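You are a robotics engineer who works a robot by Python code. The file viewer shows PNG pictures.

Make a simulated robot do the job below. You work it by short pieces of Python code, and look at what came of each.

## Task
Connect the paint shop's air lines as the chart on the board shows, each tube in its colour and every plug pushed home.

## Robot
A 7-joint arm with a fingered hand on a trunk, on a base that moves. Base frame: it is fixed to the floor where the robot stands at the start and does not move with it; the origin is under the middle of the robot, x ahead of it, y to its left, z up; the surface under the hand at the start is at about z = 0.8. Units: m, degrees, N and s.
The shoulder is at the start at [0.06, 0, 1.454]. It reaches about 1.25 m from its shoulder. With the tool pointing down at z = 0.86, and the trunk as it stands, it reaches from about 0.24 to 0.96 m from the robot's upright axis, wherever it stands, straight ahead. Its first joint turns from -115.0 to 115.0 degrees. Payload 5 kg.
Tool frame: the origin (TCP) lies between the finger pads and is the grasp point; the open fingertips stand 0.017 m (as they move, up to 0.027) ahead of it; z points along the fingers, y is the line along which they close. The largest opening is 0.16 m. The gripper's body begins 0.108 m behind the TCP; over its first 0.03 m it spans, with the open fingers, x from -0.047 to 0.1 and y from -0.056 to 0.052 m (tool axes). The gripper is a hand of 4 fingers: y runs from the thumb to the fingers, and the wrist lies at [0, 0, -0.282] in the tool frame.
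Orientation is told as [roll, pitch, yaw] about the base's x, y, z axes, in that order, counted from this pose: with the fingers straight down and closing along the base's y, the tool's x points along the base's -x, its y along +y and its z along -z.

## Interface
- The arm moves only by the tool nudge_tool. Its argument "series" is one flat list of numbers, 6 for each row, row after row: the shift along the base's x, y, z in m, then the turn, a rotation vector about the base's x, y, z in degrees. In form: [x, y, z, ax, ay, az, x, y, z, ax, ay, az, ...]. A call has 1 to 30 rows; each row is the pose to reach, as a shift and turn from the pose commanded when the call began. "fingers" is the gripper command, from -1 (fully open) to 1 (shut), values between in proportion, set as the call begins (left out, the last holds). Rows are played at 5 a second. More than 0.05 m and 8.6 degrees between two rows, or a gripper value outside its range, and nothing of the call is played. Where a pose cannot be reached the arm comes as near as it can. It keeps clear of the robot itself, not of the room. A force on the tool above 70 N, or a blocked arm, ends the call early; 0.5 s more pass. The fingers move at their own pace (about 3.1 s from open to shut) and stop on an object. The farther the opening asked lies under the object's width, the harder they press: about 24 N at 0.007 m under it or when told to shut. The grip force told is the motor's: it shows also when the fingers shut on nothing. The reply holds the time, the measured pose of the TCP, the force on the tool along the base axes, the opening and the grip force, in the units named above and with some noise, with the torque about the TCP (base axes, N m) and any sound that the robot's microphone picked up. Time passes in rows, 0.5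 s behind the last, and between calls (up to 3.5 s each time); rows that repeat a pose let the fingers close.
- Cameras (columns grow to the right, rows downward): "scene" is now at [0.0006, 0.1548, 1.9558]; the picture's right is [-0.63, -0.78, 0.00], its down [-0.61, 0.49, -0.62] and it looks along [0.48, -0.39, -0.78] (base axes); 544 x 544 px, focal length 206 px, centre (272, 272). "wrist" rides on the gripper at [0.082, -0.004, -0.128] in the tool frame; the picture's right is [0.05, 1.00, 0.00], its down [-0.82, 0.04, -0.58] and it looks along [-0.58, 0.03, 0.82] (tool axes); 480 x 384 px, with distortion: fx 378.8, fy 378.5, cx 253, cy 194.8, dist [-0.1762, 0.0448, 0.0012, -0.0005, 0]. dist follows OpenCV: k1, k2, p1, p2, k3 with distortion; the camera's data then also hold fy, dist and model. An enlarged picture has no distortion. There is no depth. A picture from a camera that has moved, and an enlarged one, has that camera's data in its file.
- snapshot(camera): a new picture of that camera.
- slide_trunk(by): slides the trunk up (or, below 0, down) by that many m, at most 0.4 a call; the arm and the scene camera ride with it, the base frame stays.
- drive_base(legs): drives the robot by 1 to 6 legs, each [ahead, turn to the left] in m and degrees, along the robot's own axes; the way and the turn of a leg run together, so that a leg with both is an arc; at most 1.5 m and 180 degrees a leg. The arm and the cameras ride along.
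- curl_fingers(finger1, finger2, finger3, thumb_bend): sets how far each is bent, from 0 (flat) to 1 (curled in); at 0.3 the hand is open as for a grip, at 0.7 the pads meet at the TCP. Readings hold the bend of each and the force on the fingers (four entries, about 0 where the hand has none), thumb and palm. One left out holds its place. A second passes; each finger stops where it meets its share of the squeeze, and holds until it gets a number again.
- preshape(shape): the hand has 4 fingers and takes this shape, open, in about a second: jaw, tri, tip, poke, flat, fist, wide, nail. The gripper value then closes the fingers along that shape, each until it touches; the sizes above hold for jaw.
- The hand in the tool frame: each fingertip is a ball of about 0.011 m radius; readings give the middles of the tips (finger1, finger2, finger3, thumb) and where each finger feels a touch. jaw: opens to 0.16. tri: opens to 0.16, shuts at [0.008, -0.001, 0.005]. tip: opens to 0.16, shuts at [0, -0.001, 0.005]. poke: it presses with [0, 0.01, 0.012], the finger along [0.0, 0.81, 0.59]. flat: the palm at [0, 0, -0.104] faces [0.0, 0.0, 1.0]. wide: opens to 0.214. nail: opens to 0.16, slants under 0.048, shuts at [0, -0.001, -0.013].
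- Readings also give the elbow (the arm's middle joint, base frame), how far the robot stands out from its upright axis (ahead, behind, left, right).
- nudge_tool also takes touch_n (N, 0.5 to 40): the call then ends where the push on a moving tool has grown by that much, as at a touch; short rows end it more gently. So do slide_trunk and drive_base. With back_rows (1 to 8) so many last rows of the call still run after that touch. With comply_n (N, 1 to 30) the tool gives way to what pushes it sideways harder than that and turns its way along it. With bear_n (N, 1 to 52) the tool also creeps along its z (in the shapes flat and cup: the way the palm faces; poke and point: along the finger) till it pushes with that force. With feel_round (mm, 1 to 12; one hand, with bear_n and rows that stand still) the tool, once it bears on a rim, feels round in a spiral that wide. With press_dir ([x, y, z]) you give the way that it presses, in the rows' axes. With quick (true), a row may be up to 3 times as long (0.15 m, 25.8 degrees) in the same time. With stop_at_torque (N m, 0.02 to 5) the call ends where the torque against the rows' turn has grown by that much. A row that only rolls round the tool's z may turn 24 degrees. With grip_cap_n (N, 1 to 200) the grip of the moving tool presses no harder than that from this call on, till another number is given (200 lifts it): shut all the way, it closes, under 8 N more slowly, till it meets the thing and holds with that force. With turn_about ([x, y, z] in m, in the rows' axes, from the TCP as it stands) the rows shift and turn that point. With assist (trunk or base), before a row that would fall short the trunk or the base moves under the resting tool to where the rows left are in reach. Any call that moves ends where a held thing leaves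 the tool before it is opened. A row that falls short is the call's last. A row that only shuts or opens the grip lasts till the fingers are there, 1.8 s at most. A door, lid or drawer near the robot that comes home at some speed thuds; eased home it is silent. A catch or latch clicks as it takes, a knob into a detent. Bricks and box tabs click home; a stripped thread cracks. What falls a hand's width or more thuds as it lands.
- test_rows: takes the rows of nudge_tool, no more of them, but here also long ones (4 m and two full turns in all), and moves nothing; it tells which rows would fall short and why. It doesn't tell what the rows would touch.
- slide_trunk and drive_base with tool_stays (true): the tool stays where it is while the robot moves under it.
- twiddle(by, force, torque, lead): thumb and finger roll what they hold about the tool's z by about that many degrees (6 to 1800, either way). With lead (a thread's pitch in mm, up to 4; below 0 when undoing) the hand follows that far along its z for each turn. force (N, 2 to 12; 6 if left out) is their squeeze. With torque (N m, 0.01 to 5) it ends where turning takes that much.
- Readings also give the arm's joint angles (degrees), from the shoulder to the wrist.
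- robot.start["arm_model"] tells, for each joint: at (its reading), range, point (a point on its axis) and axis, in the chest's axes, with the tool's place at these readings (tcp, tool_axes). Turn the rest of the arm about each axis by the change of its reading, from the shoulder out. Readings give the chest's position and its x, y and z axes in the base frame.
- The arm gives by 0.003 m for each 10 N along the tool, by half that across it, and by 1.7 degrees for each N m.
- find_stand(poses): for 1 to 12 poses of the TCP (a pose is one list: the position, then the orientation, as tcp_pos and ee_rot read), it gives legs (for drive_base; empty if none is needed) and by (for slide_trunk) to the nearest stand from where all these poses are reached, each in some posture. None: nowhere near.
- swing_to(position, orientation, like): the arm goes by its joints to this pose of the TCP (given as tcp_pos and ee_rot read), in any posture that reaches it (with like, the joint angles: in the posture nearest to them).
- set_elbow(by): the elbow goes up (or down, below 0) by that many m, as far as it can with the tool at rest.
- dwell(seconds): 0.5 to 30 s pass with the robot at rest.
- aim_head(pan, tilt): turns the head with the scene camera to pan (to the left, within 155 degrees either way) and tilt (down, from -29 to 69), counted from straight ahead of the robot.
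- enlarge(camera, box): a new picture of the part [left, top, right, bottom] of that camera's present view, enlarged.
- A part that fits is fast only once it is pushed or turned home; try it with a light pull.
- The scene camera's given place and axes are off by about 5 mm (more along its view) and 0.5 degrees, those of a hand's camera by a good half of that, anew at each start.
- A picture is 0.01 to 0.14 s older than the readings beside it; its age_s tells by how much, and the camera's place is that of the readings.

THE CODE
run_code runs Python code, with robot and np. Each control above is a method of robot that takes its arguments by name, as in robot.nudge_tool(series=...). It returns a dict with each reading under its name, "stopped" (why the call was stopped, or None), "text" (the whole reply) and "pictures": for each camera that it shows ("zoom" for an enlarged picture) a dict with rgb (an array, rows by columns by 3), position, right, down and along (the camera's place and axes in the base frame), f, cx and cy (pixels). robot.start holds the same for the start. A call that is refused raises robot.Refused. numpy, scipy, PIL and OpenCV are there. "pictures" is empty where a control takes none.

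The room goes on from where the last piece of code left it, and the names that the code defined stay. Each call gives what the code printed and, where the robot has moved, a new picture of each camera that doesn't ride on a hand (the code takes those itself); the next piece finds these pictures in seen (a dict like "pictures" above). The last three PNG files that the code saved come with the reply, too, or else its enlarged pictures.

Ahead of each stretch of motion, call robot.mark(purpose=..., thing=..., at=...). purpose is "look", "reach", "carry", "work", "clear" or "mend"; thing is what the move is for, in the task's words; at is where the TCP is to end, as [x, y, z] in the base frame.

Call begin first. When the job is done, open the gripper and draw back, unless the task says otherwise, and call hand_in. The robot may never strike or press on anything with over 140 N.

Request:
begin()

```text
The code runs in /workdir/runs/start0.
clock: 0.0
tcp_pos: [0.4833, 0.3547, 1.3542]
ee_rot: [0.1, 0.1, 0.0]
force: [0.2, 0.7, -0.1]
moment: [0.01, 0.01, -0.02]
opening: 0.1603
finger_force: 0.1
shape: jaw
bend: [0.3, 0.3, 0.3, 0.3]
finger forces: [0.0, 0.2, 0.0, 0.1, 0.1, 0.0]
fingertips: [[0.0307, 0.0905, 0.0067], [-0.0001, 0.0896, 0.0073], [-0.0301, 0.0901, 0.0072], [0.0004, -0.0921, 0.0039]]
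joint angles: [-33.2, 17.0, 7.8, 116.2, -3.1, 46.9, -47.2]
elbow: [0.2131, 0.1075, 1.9178]
trunk travel left (down, up): [-0.809, 0.181]
robot x, y, heading: [0.0067, -0.0024, -0.1]
stands out: [0.552, 0.31, 0.457, 0.35]
chest position: [0.0011, -0.0, 1.4532]
chest axes: [[1.0, 0.0, 0.0], [0.0, 1.0, -0.0002], [0.0, 0.0002, 1.0]]
head pan, tilt: [-38.8, 51.6]
at 0 s; pictures: scene
```

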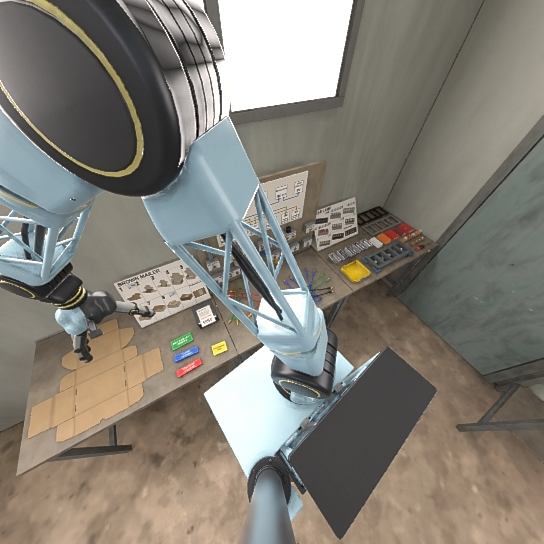

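```python
from PIL import Image
import json
print(robot.start.keys())
print(robot.start['arm_model'])
r=robot.enlarge(camera='scene',box=[180,140,360,320])
print(r['text'])
Image.fromarray(r['pictures']['zoom']['rgb']).save('a.png')
r=robot.snapshot(camera='wrist')
print(r['text'])
Image.fromarray(r['pictures']['wrist']['rgb']).save('b.png')
print({k:v for k,v in r['pictures']['wrist'].items() if k!='rgb'})
```

```text
dict_keys(['stopped', 'text', 'clock', 'tcp_pos', 'ee_rot', 'force', 'moment', 'opening', 'finger_force', 'shape', 'bend', 'finger forces', 'fingertips', 'joint angles', 'elbow', 'trunk travel left (down, up)', 'robot x, y, heading', 'stands out', 'chest position', 'chest axes', 'head pan, tilt', 'pictures', 'arm_model'])
{'at': [-33.16, 17.02, 7.84, 116.24, -3.12, 46.93, -47.22], 'range': [[-112.0, 112.0], [-18.0, 155.0], [-147.0, 147.0], [2.0, 147.0], [-164.0, 164.0], [-115.0, 115.0], [-172.0, 172.0]], 'point': [[0.0599, -0.0003, -0.0999], [0.0599, -0.0003, 0.0001], [0.0966, 0.0236, 0.1433], [0.2133, 0.1068, 0.4649], [0.3155, 0.1983, 0.3958], [0.4835, 0.3539, 0.1819], [0.4835, 0.3539, 0.1119]], 'axis': [[0.0, 0.0002, -1.0], [-0.5469, 0.8372, 0.0001], [0.245, 0.1599, 0.9563], [-0.651, 0.758, 0.0401], [0.5361, 0.4965, -0.6827], [-0.6793, 0.7338, 0.0002], [0.0, 0.0003, -1.0]], 'slides': [False, False, False, False, False, False, False], 'tcp': [0.4835, 0.354, -0.0999], 'tool_axes': [[-1.0, -0.0002, 0.0], [-0.0002, 1.0, 0.0003], [0.0, 0.0003, -1.0]]}
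3.02 times; it has an f, cx and cy of its own
taken
{'position': array([0.4033, 0.3505, 1.4799]), 'right': array([-0.0504,  0.9988,  0.001 ]), 'down': array([0.8151, 0.0407, 0.5779]), 'along': array([ 0.5771,  0.03  , -0.8161]), 'f': 378.8, 'cx': 253.0, 'cy': 194.8, 'fy': 378.5, 'dist': array([-0.1762,  0.0448,  0.0012, -0.0005,  0.    ]), 'model': 'radial', 'age_s': 0.048}
at 0 s; pictures: a.png, b.png
```

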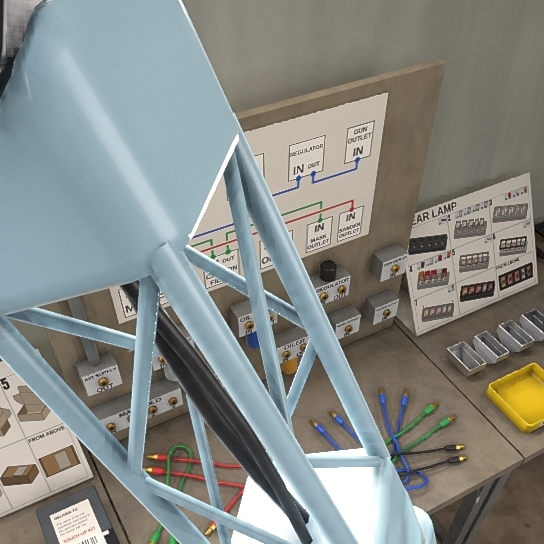

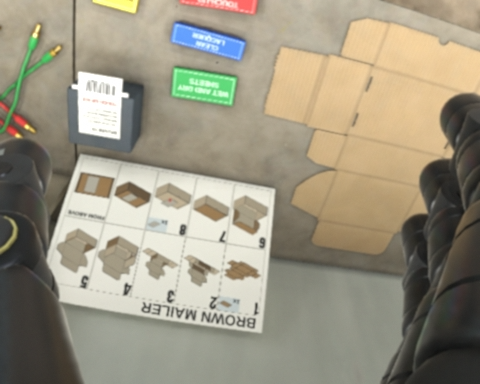

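```python
import cv2
def ray(p,u,v):
    if 'dist' in p and p.get('dist') is not None and np.any(p['dist']):
        K=np.array([[p['f'],0,p['cx']],[0,p.get('fy',p['f']),p['cy']],[0,0,1.]])
        xy=cv2.undistortPointsIter(np.array([[[u,v]]],float),K,np.array(p['dist'],float),None,None,(3,50,1e-9))[0,0]
    else:
        xy=np.array([(u-p['cx'])/p['f'],(v-p['cy'])/p.get('fy',p['f'])])
    d=np.array(p['along'])+xy[0]*np.array(p['right'])+xy[1]*np.array(p['down'])
    return np.array(p['position'],float),d/np.linalg.norm(d)
def onz(p,u,v,z):
    o,d=ray(p,u,v); return o+d*(z-o[2])/d[2]
def onx(p,u,v,x):
    o,d=ray(p,u,v); return o+d*(x-o[0])/d[0]
def proj(p,X):
    X=np.array(X,float)-p['position']
    x=X@p['right']/(X@p['along']); y=X@p['down']/(X@p['along'])
    if 'dist' in p and p.get('dist') is not None and np.any(p['dist']):
        k1,k2,p1,p2,k3=p['dist']; r2=x*x+y*y; s=1+k1*r2+k2*r2*r2+k3*r2**3
        x,y=x*s+2*p1*x*y+p2*(r2+2*x*x), y*s+p1*(r2+2*y*y)+2*p2*x*y
    return np.array([p['cx']+p['f']*x,p['cy']+p.get('fy',p['f'])*y])
def tri(obs):
    A=np.zeros((3,3));b=np.zeros(3);R=[]
    for p,u,v in obs:
        o,d=ray(p,u,v);M=np.eye(3)-np.outer(d,d);A+=M;b+=M@o;R.append((o,M))
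    X=np.linalg.solve(A,b)
    return X,[float(np.linalg.norm(M@(X-o))) for o,M in R]
P={}
def zoom(cam,box,name,scale=1):
    r=robot.enlarge(camera=cam,box=list(box)); p=r['pictures']['zoom']; P[name]=p
    im=Image.fromarray(p['rgb'])
    if scale!=1: im=im.resize((int(im.width*scale),int(im.height*scale)),Image.LANCZOS)
    im.save(name+'.png'); return p
def snap(cam,name,scale=1):
    r=robot.snapshot(camera=cam); p=r['pictures'][cam]; P[name]=p
    im=Image.fromarray(p['rgb'])
    if scale!=1: im=im.resize((int(im.width*scale),int(im.height*scale)),Image.LANCZOS)
    im.save(name+'.png'); return p
np.set_printoptions(precision=4,suppress=True,linewidth=150)
s0=robot.start['pictures']['scene']; P['s0']=s0
print({k:v for k,v in s0.items() if k!='rgb'})
for n,(u,v) in dict(bench_fl=(18,474),bench_f=(225,358),bench_f2=(352,292),bench_fr=(440,246),back_l=(38,341),boardR=(311,246),blue=(287,280),red=(231,292),green=(324,275),black=(332,289)).items():
    print(n,onz(s0,u,v,0.8))
zoom('scene',[245,160,335,250],'z1')
zoom('scene',[270,235,360,325],'z2')
zoom('scene',[190,235,280,325],'z3')
```

```text
{'position': array([0.0006, 0.1548, 1.9558]), 'right': array([-0.6271, -0.7789,  0.0002]), 'down': array([-0.6102,  0.4911, -0.6217]), 'along': array([ 0.4841, -0.39  , -0.7833]), 'f': 205.6, 'cx': 272.0, 'cy': 272.0, 'age_s': 0.039}
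bench_fl [0.5471 1.0291 0.8   ]
bench_f [0.4129 0.1476 0.8   ]
bench_f2 [ 0.2482 -0.7292  0.8   ]
bench_fr [ 0.0807 -1.631   0.8   ]
back_l [1.1574 0.9252 0.8   ]
boardR [ 0.7261 -0.8291  0.8   ]
blue [ 0.5941 -0.4574  0.8   ]
red [ 0.7537 -0.1012  0.8   ]
green [ 0.4624 -0.691   0.8   ]
black [ 0.3477 -0.6438  0.8   ]
at 0 s; pictures: z1.png, z2.png, z3.png
```

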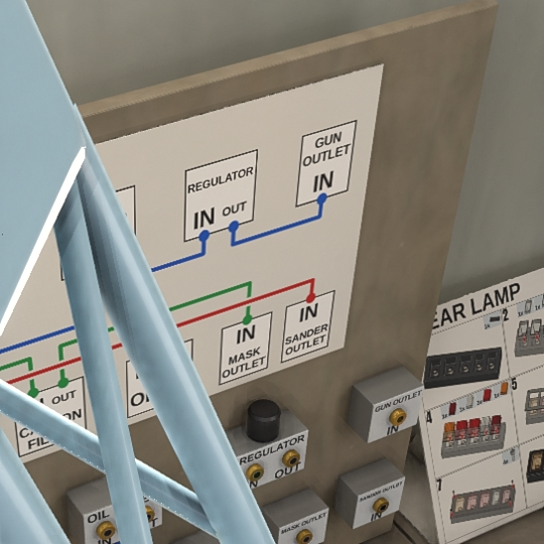

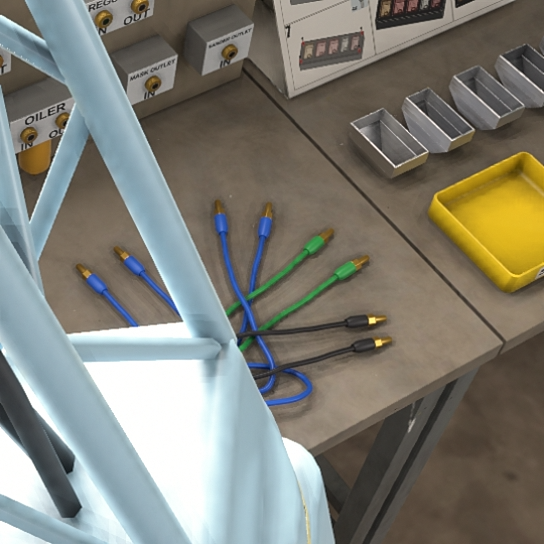

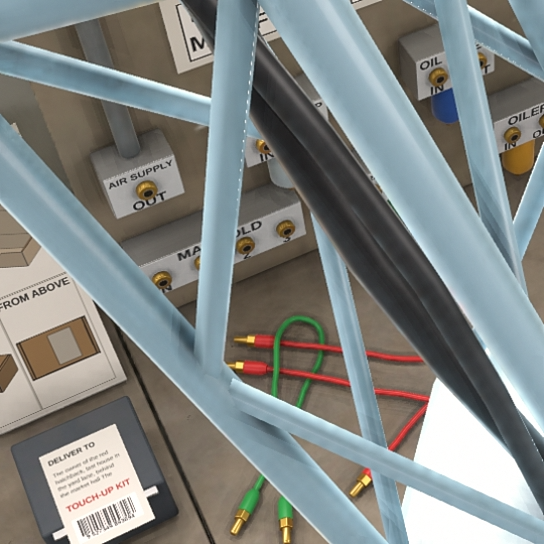

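```python
from scipy.spatial.transform import Rotation as Ro, Slerp
R0=np.diag([-1.,1,-1])
def Rof(rpy): return Ro.from_euler('xyz',rpy,degrees=True).as_matrix()@R0
def rpyof(R): return Ro.from_matrix(R@R0).as_euler('xyz',degrees=True)
class S: pass
S.p=np.array([0.4835,0.354,1.3533]); S.R=Rof([0,0,0]); S.last=robot.start
def rows_of(poses):
    out=[]
    for p,R in poses:
        out+=list(np.array(p)-S.p)+list(np.degrees(Ro.from_matrix(R@S.R.T).as_rotvec()))
    return [float(x) for x in out]
def plan(wps,step=0.045,astep=8.0,blend=0.04,ease=True,endstep=None,start=None):
    # wps: list of (pos,rpy); smooth path with rounded corners
    p0,Rs=start if start else (S.p,S.R)
    ps=[np.array(p0,float)]+[np.array(w[0],float) for w in wps]
    Rs=[Rs]+[Rof(w[1]) if np.ndim(w[1])==1 else w[1] for w in wps]
    DP=[];DQ=[]
    for i in range(len(ps)-1):
        rv=Ro.from_matrix(Rs[i+1]@Rs[i].T).as_rotvec()
        L=max(np.linalg.norm(ps[i+1]-ps[i])/step,np.degrees(np.linalg.norm(rv))/astep,1e-3)
        n=max(int(L*20),1)
        for k in range(n):
            t=k/n; DP.append(ps[i]*(1-t)+ps[i+1]*t); DQ.append((Ro.from_rotvec(rv*t)*Ro.from_matrix(Rs[i])).as_quat())
    DP.append(ps[-1]);DQ.append(Ro.from_matrix(Rs[-1]).as_quat())
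    DP=np.array(DP);DQ=np.array(DQ)
    for i in range(1,len(DQ)):
        if DQ[i]@DQ[i-1]<0: DQ[i]*=-1
    w=int(blend/step*20)
    if w>0 and len(wps)>1:
        ker=np.ones(2*w+1)/(2*w+1)
        def sm(A):
            B=np.vstack([np.repeat(A[:1],2*w,0),A,np.repeat(A[-1:],2*w,0)])
            return np.array([np.convolve(B[:,j],ker,'valid') for j in range(A.shape[1])]).T
        DP=sm(DP);DQ=sm(DQ);DQ/=np.linalg.norm(DQ,axis=1)[:,None]
    RR=Ro.from_quat(DQ)
    ds=np.maximum(np.linalg.norm(np.diff(DP,axis=0),axis=1)/step,np.degrees((RR[1:]*RR[:-1].inv()).magnitude())/astep)+1e-9
    s=np.r_[0,np.cumsum(ds)]; L=s[-1]
    n=int(np.ceil(L+(1.2 if ease else 0)-1e-6)); n=max(n,1)
    wt=np.ones(n)
    if ease and n>=3: wt[0]=0.5; wt[-1]=0.35
    tt=np.cumsum(wt)/wt.sum()*L
    out=[]
    for t in tt:
        p=np.array([np.interp(t,s,DP[:,j]) for j in range(3)]); q=np.array([np.interp(t,s,DQ[:,j]) for j in range(4)])
        out.append((p,Ro.from_quat(q).as_matrix()))
    return out
def brief(r):
    return {k:r[k] for k in ['stopped','clock','tcp_pos','ee_rot','force','moment','opening','finger_force','joint angles'] if k in r}
def play(poses,verbose=True,**kw):
    r=None
    while poses:
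        ch,poses=poses[:30],poses[30:]
        r=robot.nudge_tool(series=rows_of(ch),**kw); S.last=r
        if r['stopped'] or any(k in kw for k in('bear_n','comply_n')):
            S.p=np.array(r['tcp_pos']);S.R=Rof(r['ee_rot'])
            if r['stopped']: break
        else: S.p,S.R=np.array(ch[-1][0]),ch[-1][1]
    if verbose: print(r['text'] if verbose==2 else brief(r))
    return r
def test(poses):
    r=robot.test_rows(series=rows_of(poses[:30] if len(poses)<=30 else [poses[int(i)] for i in np.linspace(0,len(poses)-1,30)])); print(r['text']); return r
pl=plan([([0.46,-0.05,1.31],[0,5,-8]),([0.30,-0.44,1.25],[0,10,-12])],blend=0.12)
print(len(pl)); test(pl)
```

```text
20
every row is in reach
fingertips at the last pose, as now bent (base frame): [[0.289, -0.345, 1.249], [0.318, -0.351, 1.243], [0.346, -0.358, 1.238], [0.28, -0.53, 1.246]]
at 0 s; pictures: scene
```

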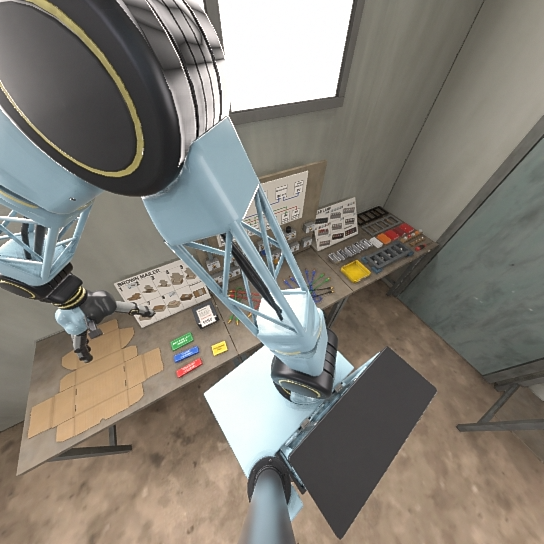

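```python
robot.mark(purpose='look',thing='the chart, the sockets and the tubes',at=[0.30,-0.44,1.25])
r=play(pl,verbose=2)
snap('wrist','w1',2)
P['s1']=robot.snapshot(camera='scene')['pictures']['scene']
zoom('scene',[180,150,340,310],'z4',1.5)
```

```text
clock: 4.5
tcp_pos: [0.2994, -0.4404, 1.249]
ee_rot: [0.3, 9.9, -12.1]
force: [0.9, -0.4, -0.3]
moment: [-0.03, 0.03, 0.06]
opening: 0.1603
finger_force: 0.1
shape: jaw
bend: [0.3, 0.3, 0.3, 0.3]
finger forces: [0.1, 0.0, 0.0, 0.1, 0.0, 0.1]
fingertips: [[0.0298, 0.0897, 0.0057], [0.0004, 0.0894, 0.0054], [-0.0302, 0.0894, 0.0063], [0.0004, -0.0921, 0.0039]]
joint angles: [39.5, 26.2, -21.4, 122.1, 3.4, 40.3, -140.2]
elbow: [0.2483, -0.1758, 1.8858]
joints allow a turn about the tool's z of: [360.0, -90.0]
trunk travel left (down, up): [-0.809, 0.181]
robot x, y, heading: [0.0067, -0.0024, -0.1]
stands out: [0.411, 0.31, 0.35, 0.549]
chest position: [0.0002, 0.0014, 1.4539]
chest axes: [[1.0, 0.0001, -0.0002], [-0.0001, 1.0, -0.0001], [0.0002, 0.0001, 1.0]]
head pan, tilt: [-38.8, 51.6]
at 4 s; pictures: scene, w1.png, z4.png
```

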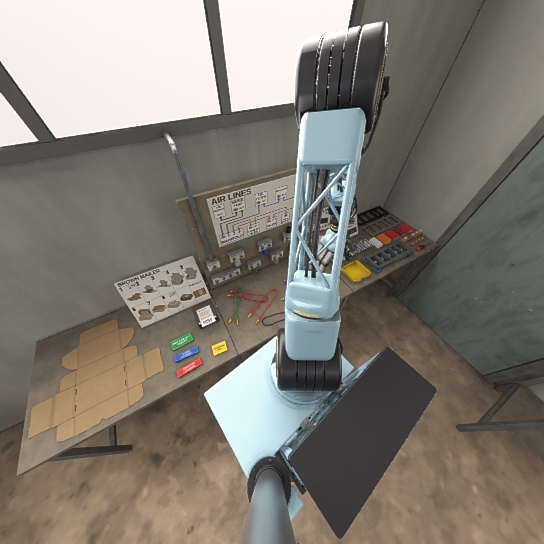

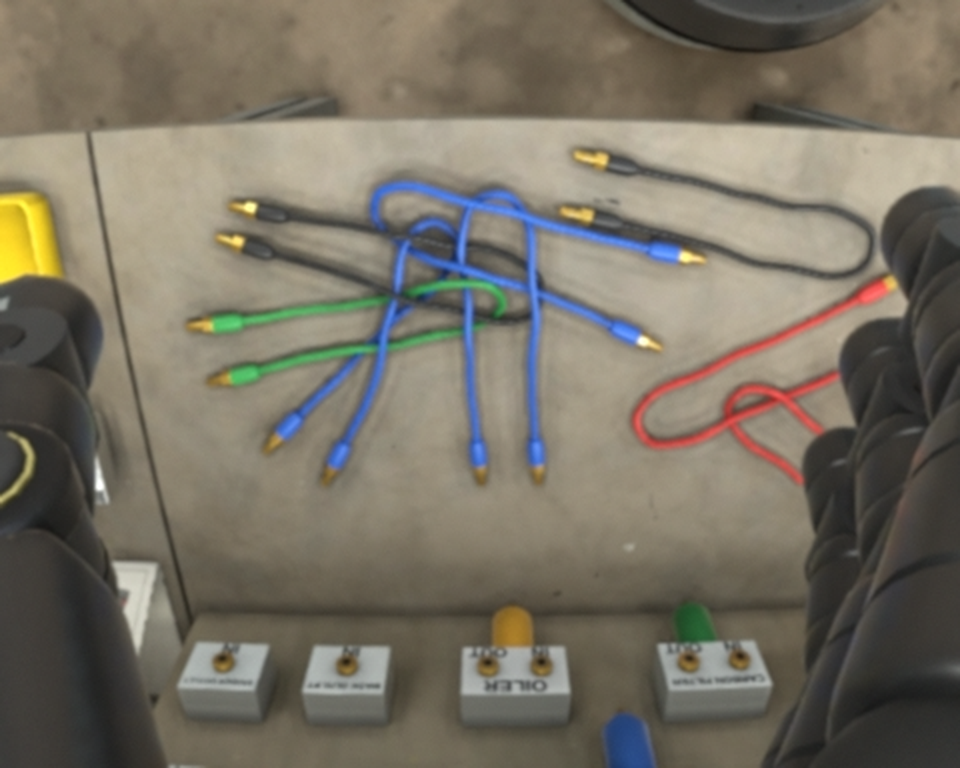

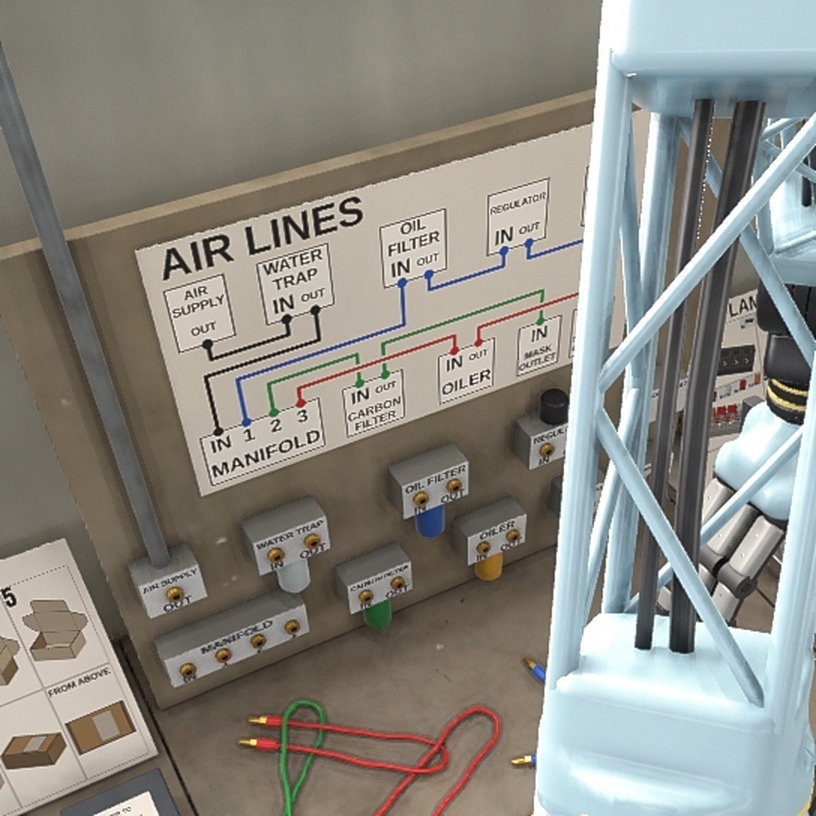

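```python
zoom('scene',[204,172,294,262],'z5',1.7)
zoom('scene',[200,222,290,312],'z6',1.7)
zoom('scene',[210,255,300,345],'z7',1.7)
```

```text
at 4 s; pictures: z5.png, z6.png, z7.png
```

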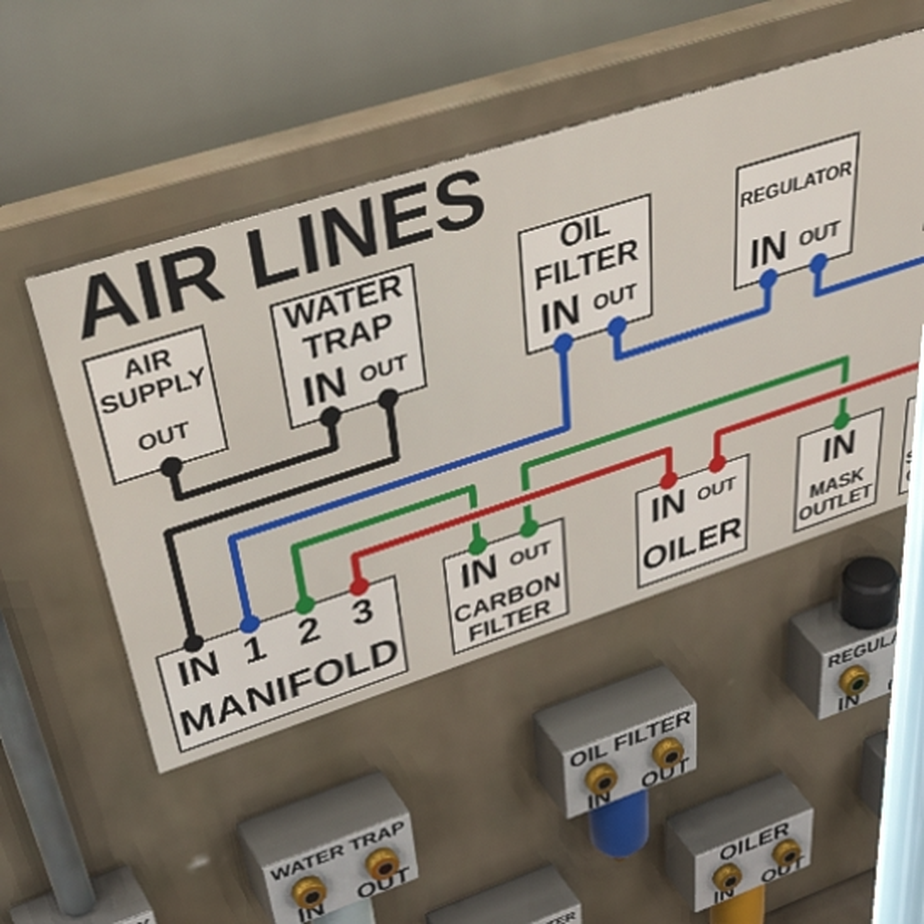

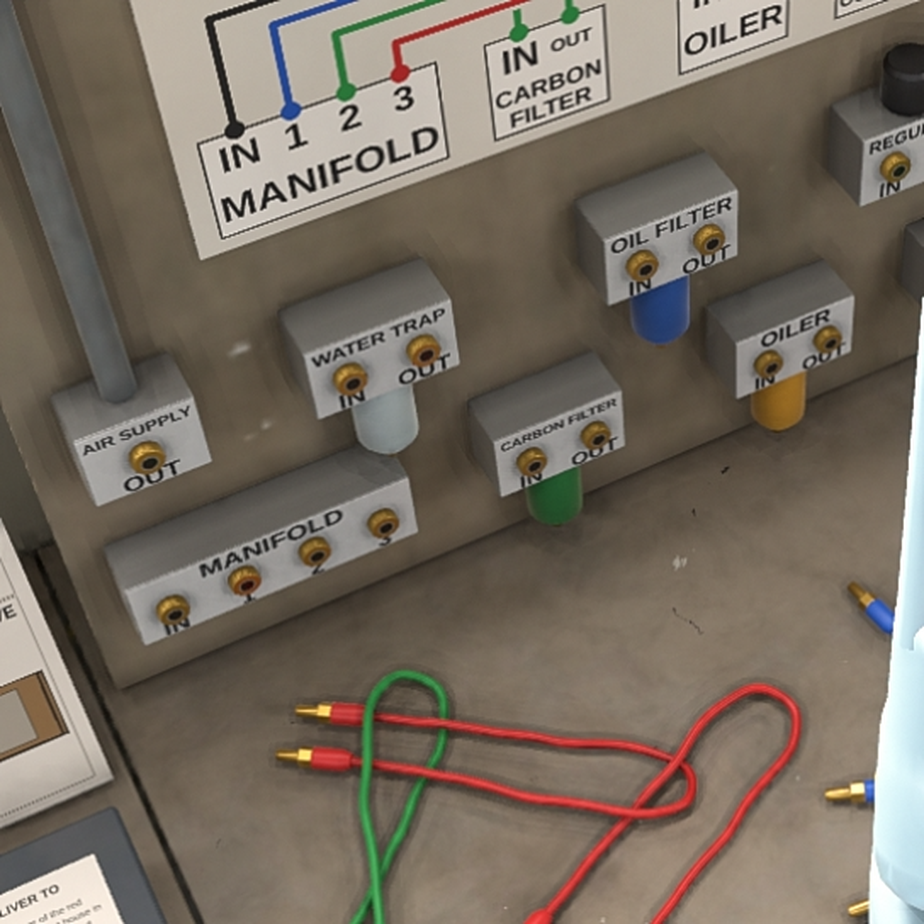

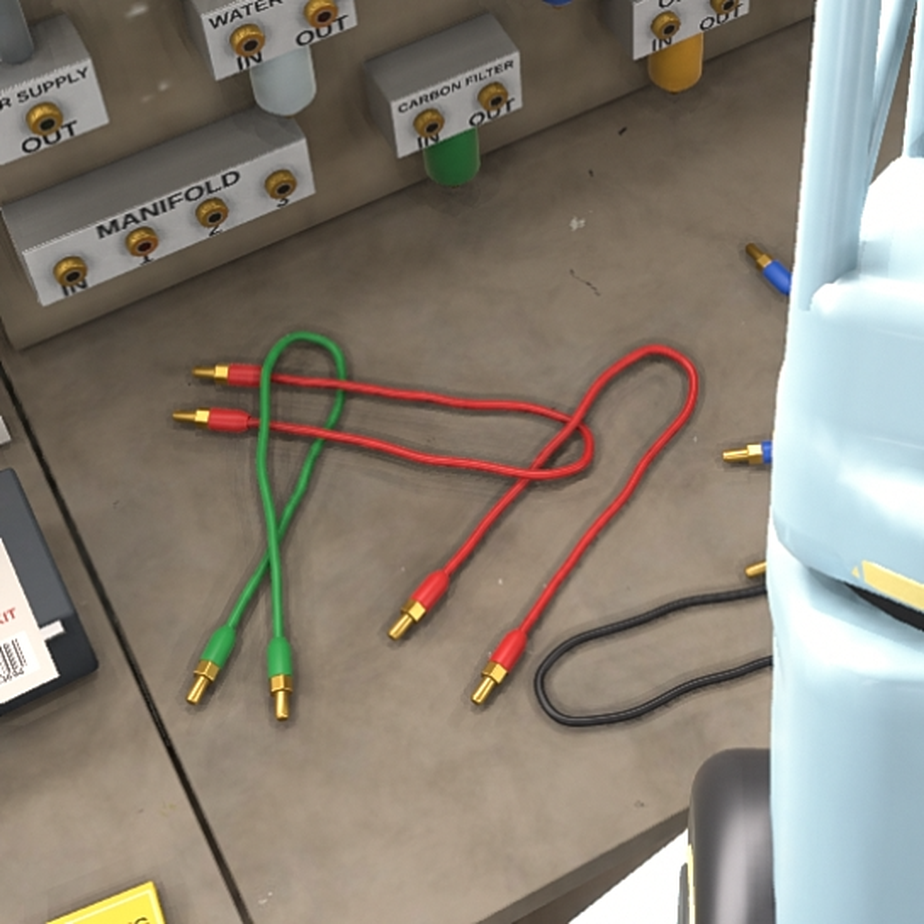

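```python
p=zoom('wrist',[170,70,300,200],'w1a',2); print(p['rgb'].shape,{k:v for k,v in p.items() if k!='rgb'})
zoom('wrist',[80,60,380,260],'w1b',2)
zoom('wrist',[80,270,400,384],'w1c',2)
```

```text
(384, 480, 3) {'position': array([ 0.2436, -0.433 ,  1.3886]), 'right': array([0.1576, 0.9874, 0.0138]), 'down': array([ 0.891 , -0.1482,  0.4291]), 'along': array([ 0.4257, -0.0553, -0.9031]), 'f': 1086.5, 'cx': 293.3, 'cy': 368.9, 'age_s': 0.048}
at 4 s; pictures: w1a.png, w1b.png, w1c.png
```

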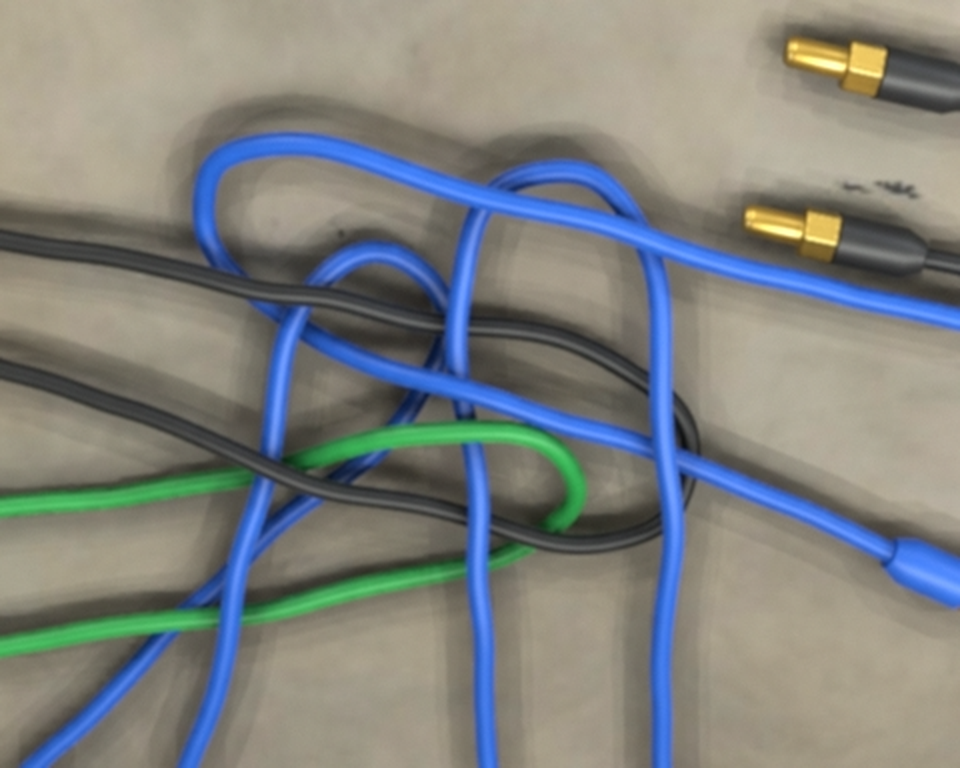

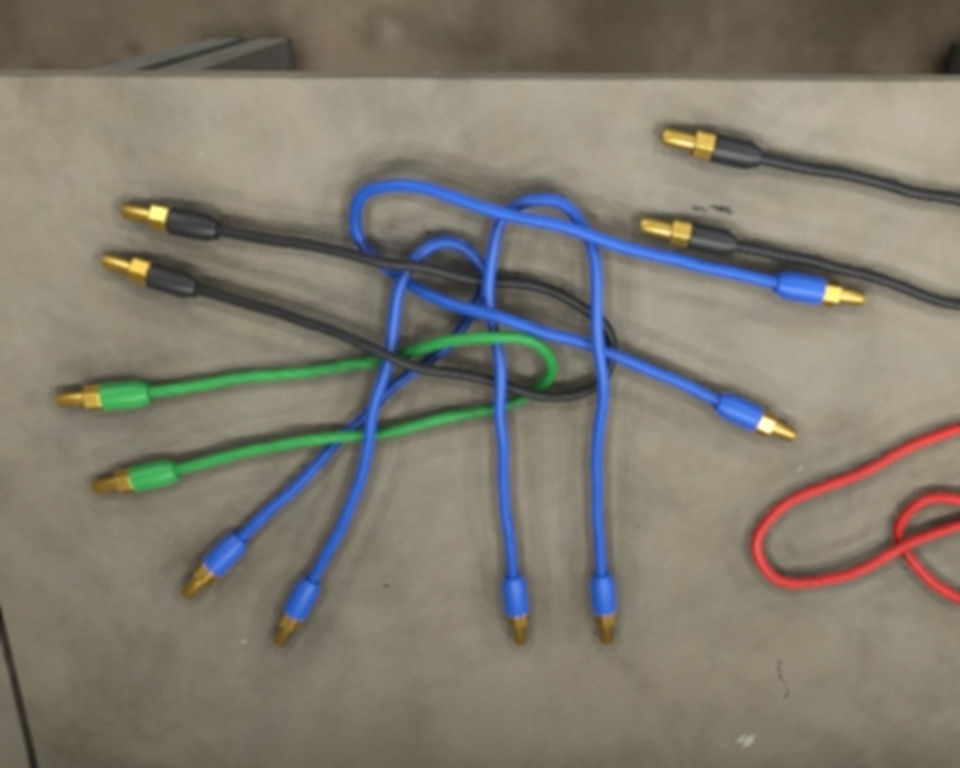

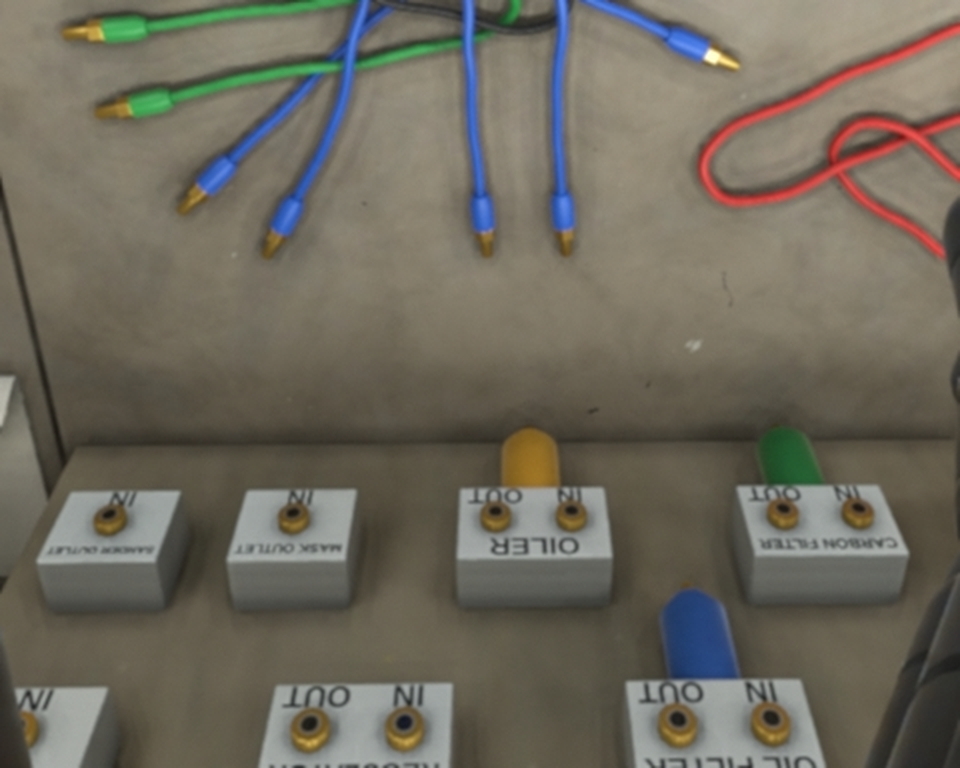

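```python
def sc(name,u,v,s): return (P[name],(u+0.5)/s-0.5,(v+0.5)/s-0.5)
pairs={'OF_IN':((644,268),(772,717)),'OF_OUT':((712,243),(678,719)),'REG_IN':((895,168),(404,722)),'CF_IN':((533,465),(858,507)),'CF_OUT':((599,439),(783,509)),'OIL_IN':((769,367),(571,510)),'OIL_OUT':((830,343),(496,511)),
'speck':((680,563),(693,345)),'speck2':((725,469),(593,410))}
for n,(a,b) in pairs.items():
    X,e=tri([sc('z6',*a,1.7),sc('w1c',*b,2)]); print(n,X,np.round(e,4))
for n,(a,b) in {'REG_IN':((256,472),(404,722)),'REG_OUT':((293,459),(311,724)),'MASK':((305,537),(293,513)),'SAND':((382,507),(109,515))}.items():
    X,e=tri([sc('z1',*a,1),sc('w1c',*b,2)]); print(n,X,np.round(e,4))
for n,(a,b) in {'b1':((218,200),(283,643)),'b2':((269,203),(188,595)),'g1':((331,231),(95,487)),'g2':((367,259),(58,400)),'k1':((386,319),(104,260)),'k2':((391,339),(123,209)),'b3':((79,266),(607,642)),'b4':((117,249),(521,642))}.items():
    X,e=tri([sc('z2',*a,1),sc('w1b',*b,2)]); print(n,X,np.round(e,4))
zoom('wrist',[270,62,340,126],'t1',2)
zoom('wrist',[225,300,295,360],'t2',2)
```

```text
OF_IN [ 0.7596 -0.3804  1.0354] [0.0019 0.0019]
OF_OUT [ 0.7514 -0.4274  1.0353] [0.0028 0.0028]
REG_IN [ 0.7357 -0.566   1.0302] [0.0033 0.0033]
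CF_IN [ 0.7757 -0.2949  0.8941] [0.001 0.001]
CF_OUT [ 0.7669 -0.3419  0.8952] [0.002 0.002]
OIL_IN [ 0.7511 -0.4744  0.8886] [0.0023 0.0023]
OIL_OUT [ 0.7415 -0.521   0.8901] [0.0028 0.0028]
speck [ 0.7279 -0.3757  0.7712] [0.0018 0.0018]
speck2 [ 0.7761 -0.4547  0.77  ] [0.0018 0.0018]
REG_IN [ 0.732  -0.5653  1.0334] [0.0027 0.0027]
REG_OUT [ 0.7208 -0.6099  1.036 ] [0.0035 0.0035]
MASK [ 0.7254 -0.6495  0.8858] [0.0029 0.0029]
SAND [ 0.7067 -0.7634  0.8841] [0.0051 0.0051]
b1 [ 0.6037 -0.6572  0.7714] [0.0015 0.0015]
b2 [ 0.5662 -0.711   0.7598] [0.0014 0.0014]
g1 [ 0.4977 -0.7586  0.731 ] [0.0002 0.0002]
g2 [ 0.4406 -0.7633  0.7272] [0.0012 0.0012]
k1 [ 0.3596 -0.6983  0.7486] [0.0023 0.0023]
k2 [ 0.3335 -0.6739  0.7602] [0.0033 0.0033]
b3 [ 0.6332 -0.4553  0.7757] [0.0023 0.0023]
b4 [ 0.6256 -0.5088  0.773 ] [0.0026 0.0026]
at 4 s; pictures: t1.png, t2.png
```

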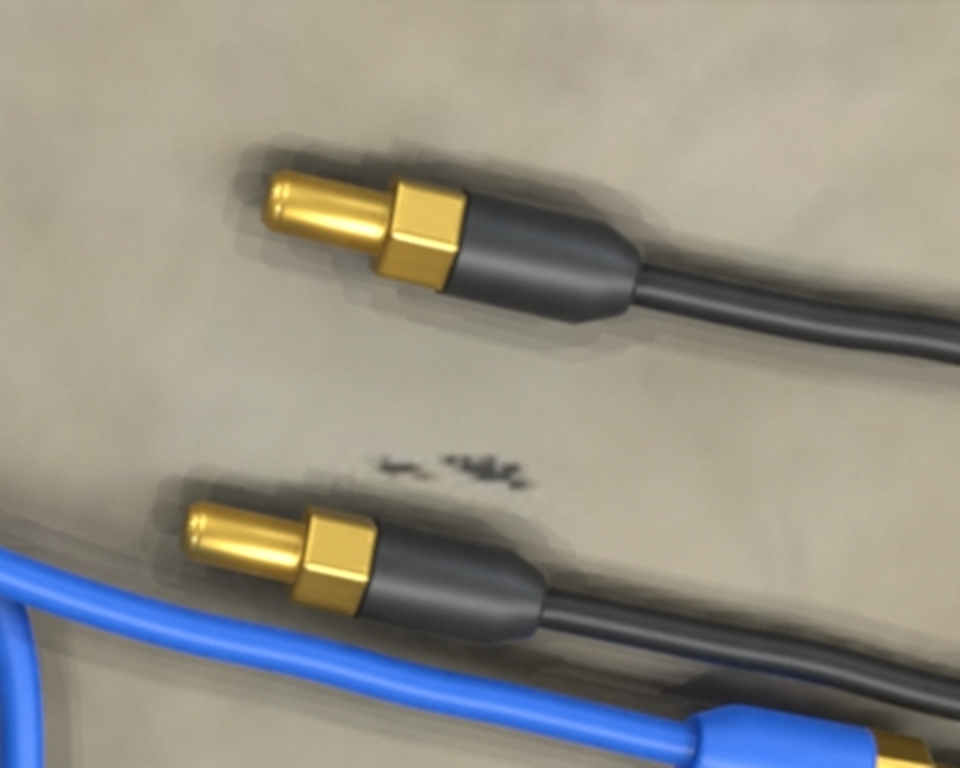

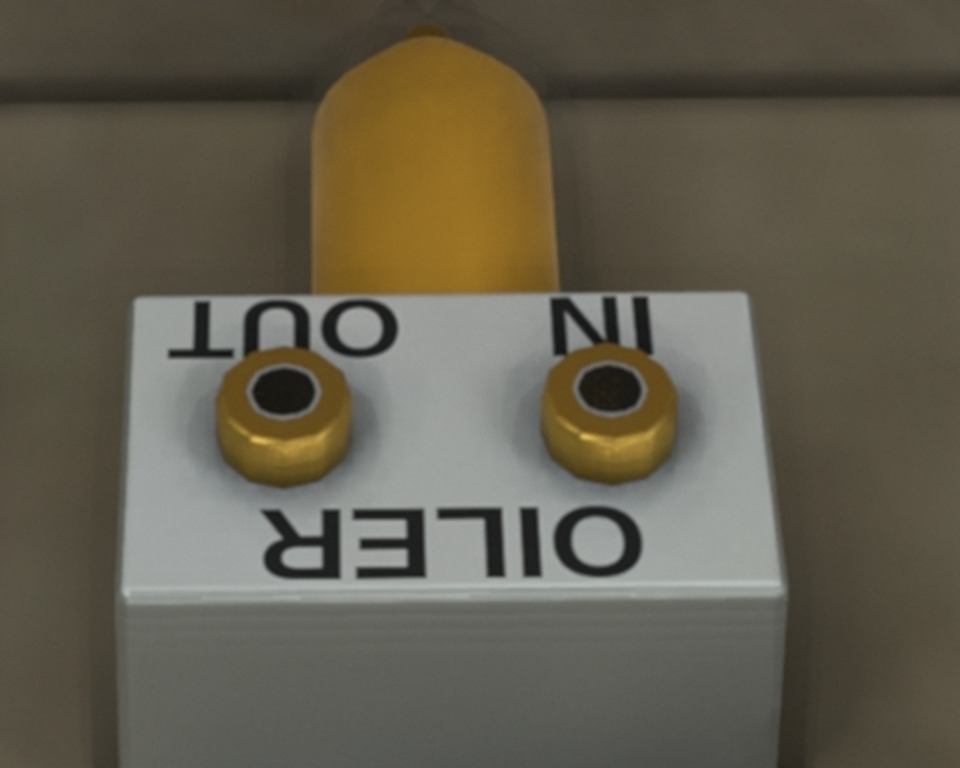

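```python
def plen(name,s,pts,z=0.780):
    X=np.array([onz(*sc(name,u,v,s),z) for u,v in pts]); return np.linalg.norm(np.diff(X,axis=0),axis=1).sum(),X[0],X[-1]
print('greenL',plen('z7',1.7,[(229,626),(268,560),(298,497),(335,420),(343,370),(332,345),(305,335),(280,346),(266,380),(262,470),(273,540),(279,638)]))
print('red1',plen('z7',1.7,[(268,377),(340,385),(450,402),(530,407),(572,419),(591,445),(580,467),(540,475),(430,458),(340,434),(250,422)]))
print('red2',plen('z7',1.7,[(443,573),(500,505),(572,425),(600,383),(630,358),(657,348),(683,357),(695,385),(686,416),(650,455),(625,495),(580,545),(521,632)]))
print('blueA',plen('w1b',2,[(312,582),(350,510),(368,450),(385,370),(402,280),(420,252),(447,241),(475,258),(483,290),(460,330),(390,390),(330,450),(243,538)]))
print('blueB',plen('w1b',2,[(513,576),(502,500),(500,390),(492,300),(500,225),(520,205),(548,199),(578,213),(596,255),(600,350),(603,400),(597,480),(602,574)]))
print('blueC',plen('w1b',2,[(778,283),(680,262),(590,235),(500,212),(430,190),(390,185),(362,197),(357,230),(375,260),(410,288),(490,317),(600,350),(660,377),(720,402)]))
print('greenR',plen('w1b',2,[(148,392),(250,377),(380,360),(450,340),(510,338),(542,348),(553,372),(535,395),(490,410),(370,435),(300,441),(176,469)]))
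print('blackR',plen('w1b',2,[(220,230),(320,245),(400,265),(490,283),(560,289),(598,315),(615,350),(600,383),(560,398),(490,380),(420,370),(330,333),(196,286)]))
print('blackF',plen('w1',2,[(640,169),(720,188),(780,207),(830,208),(860,220),(871,245),(858,268),(825,274),(750,262),(680,240),(626,226)]))
zoom('wrist',[380,80,480,260],'t1',1.5)
zoom('wrist',[0,120,100,260],'t2',1.5)
zoom('scene',[300,200,370,280],'t3',1.5)
```

```text
greenL (np.float64(0.47001209391860654), array([ 0.6112, -0.018 ,  0.78  ]), array([ 0.5854, -0.0374,  0.78  ]))
red1 (np.float64(0.4661899755852175), array([ 0.7485, -0.1339,  0.78  ]), array([ 0.7264, -0.1059,  0.78  ]))
red2 (np.float64(0.46835855210729815), array([ 0.5588, -0.1402,  0.78  ]), array([ 0.4967, -0.1539,  0.78  ]))
blueA (np.float64(0.4776114043834732), array([ 0.561 , -0.6261,  0.78  ]), array([ 0.525, -0.659,  0.78 ]))
blueB (np.float64(0.4788677818428322), array([ 0.577 , -0.5053,  0.78  ]), array([ 0.5846, -0.4518,  0.78  ]))
blueC (np.float64(0.4723333754856885), array([ 0.4223, -0.3325,  0.78  ]), array([ 0.4855, -0.3702,  0.78  ]))
greenR (np.float64(0.4694720843585895), array([ 0.4273, -0.6861,  0.78  ]), array([ 0.4753, -0.6848,  0.78  ]))
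blackR (np.float64(0.4819135070650345), array([ 0.3464, -0.6211,  0.78  ]), array([ 0.3733, -0.6422,  0.78  ]))
blackF (np.float64(0.4582867317891085), array([ 0.3548, -0.3343,  0.78  ]), array([ 0.3996, -0.3503,  0.78  ]))
at 4 s; pictures: t1.png, t2.png, t3.png
```

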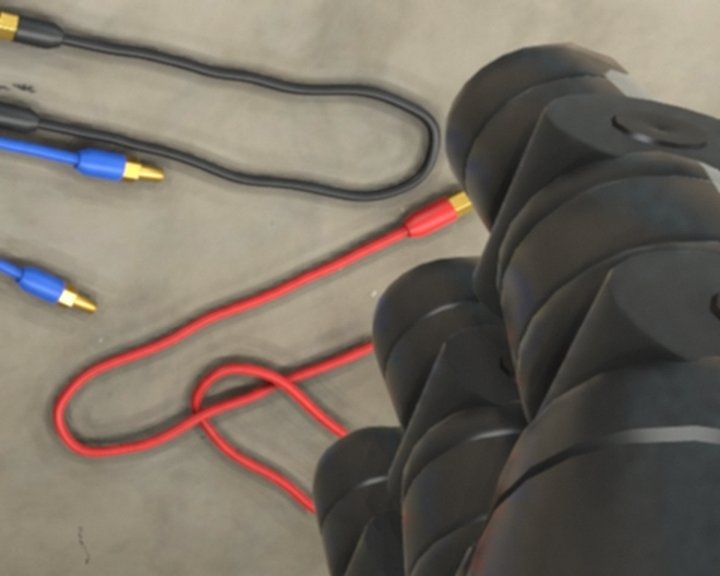

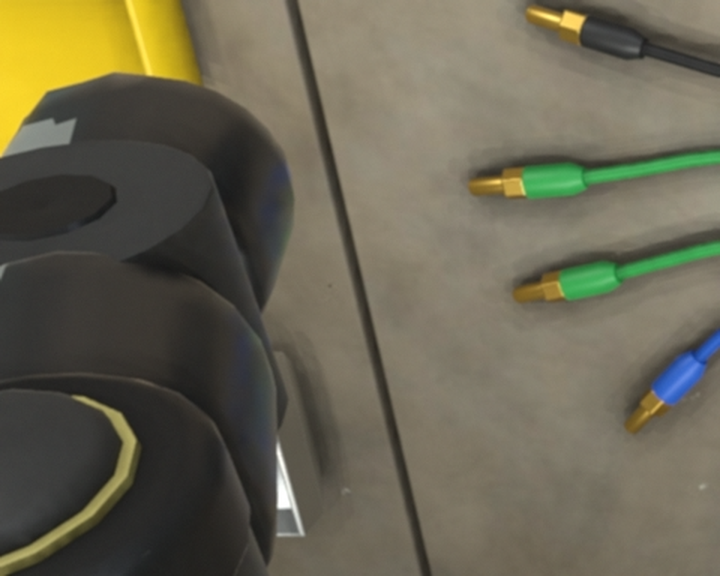

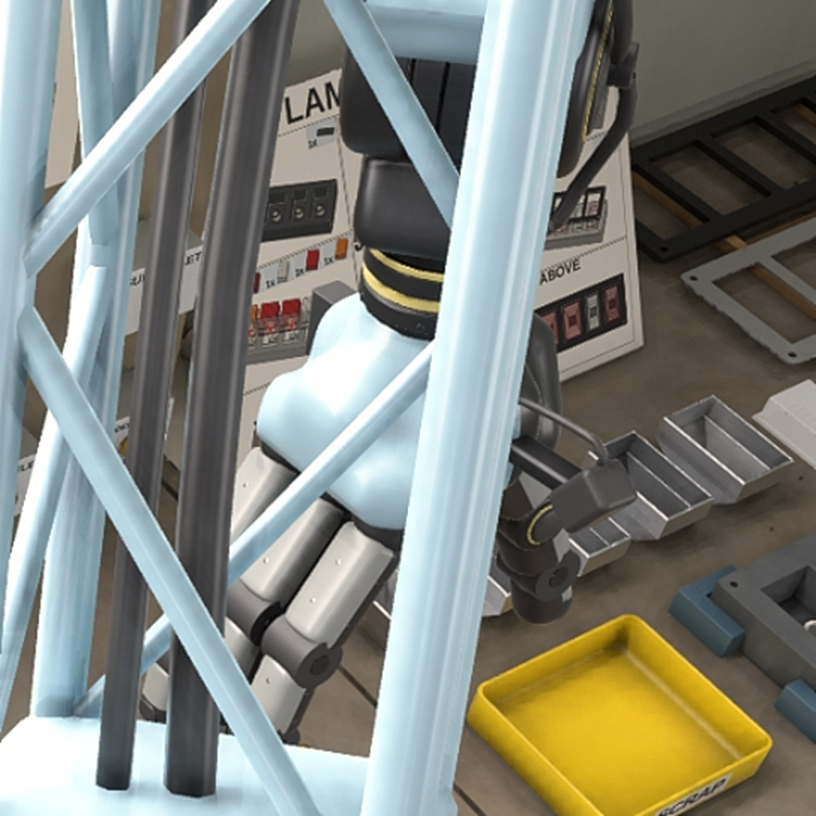

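```python
poses=[[0.69,-0.765,0.888,0,-28,-10],[0.69,-0.765,1.035,0,-28,-10],[0.80,-0.04,0.892,0,-28,-10],[0.80,-0.04,1.035,0,-28,-10],[0.35,-0.35,0.79,0,-28,-110],[0.6,-0.01,0.79,0,-28,140],[0.43,-0.71,0.79,0,-28,-90],[0.45,-0.6,0.79,0,-28,170],[0.48,-0.14,0.79,0,-28,125]]
r=robot.find_stand(poses=poses); print(r['text'])
for q in poses:
    print(q,robot.find_stand(poses=[q])['text'])
zoom('scene',[180,280,400,500],'t1',1.5)
zoom('wrist',[80,0,480,130],'t2',2)
```

```text
legs: [[0.0, -63.4], [0.1677, 0.0], [0.0, 63.4]]
by: 0.0
[0.69, -0.765, 0.888, 0, -28, -10] legs: [[0.0, -63.4], [0.1677, 0.0], [0.0, 63.4]]
by: -0.1
[0.69, -0.765, 1.035, 0, -28, -10] legs: [[0.0, -63.4], [0.1677, 0.0], [0.0, 63.4]]
by: 0.0
[0.8, -0.04, 0.892, 0, -28, -10] legs: []
by: 0.0
[0.8, -0.04, 1.035, 0, -28, -10] legs: []
by: 0.0
[0.35, -0.35, 0.79, 0, -28, -110] legs: []
by: 0.0
[0.6, -0.01, 0.79, 0, -28, 140] legs: []
by: 0.0
[0.43, -0.71, 0.79, 0, -28, -90] legs: []
by: -0.1
[0.45, -0.6, 0.79, 0, -28, 170] legs: [[0.0, -63.4], [0.1677, 0.0], [0.0, 63.4]]
by: 0.0
[0.48, -0.14, 0.79, 0, -28, 125] legs: []
by: 0.0
at 4 s; pictures: scene, t1.png, t2.png
```

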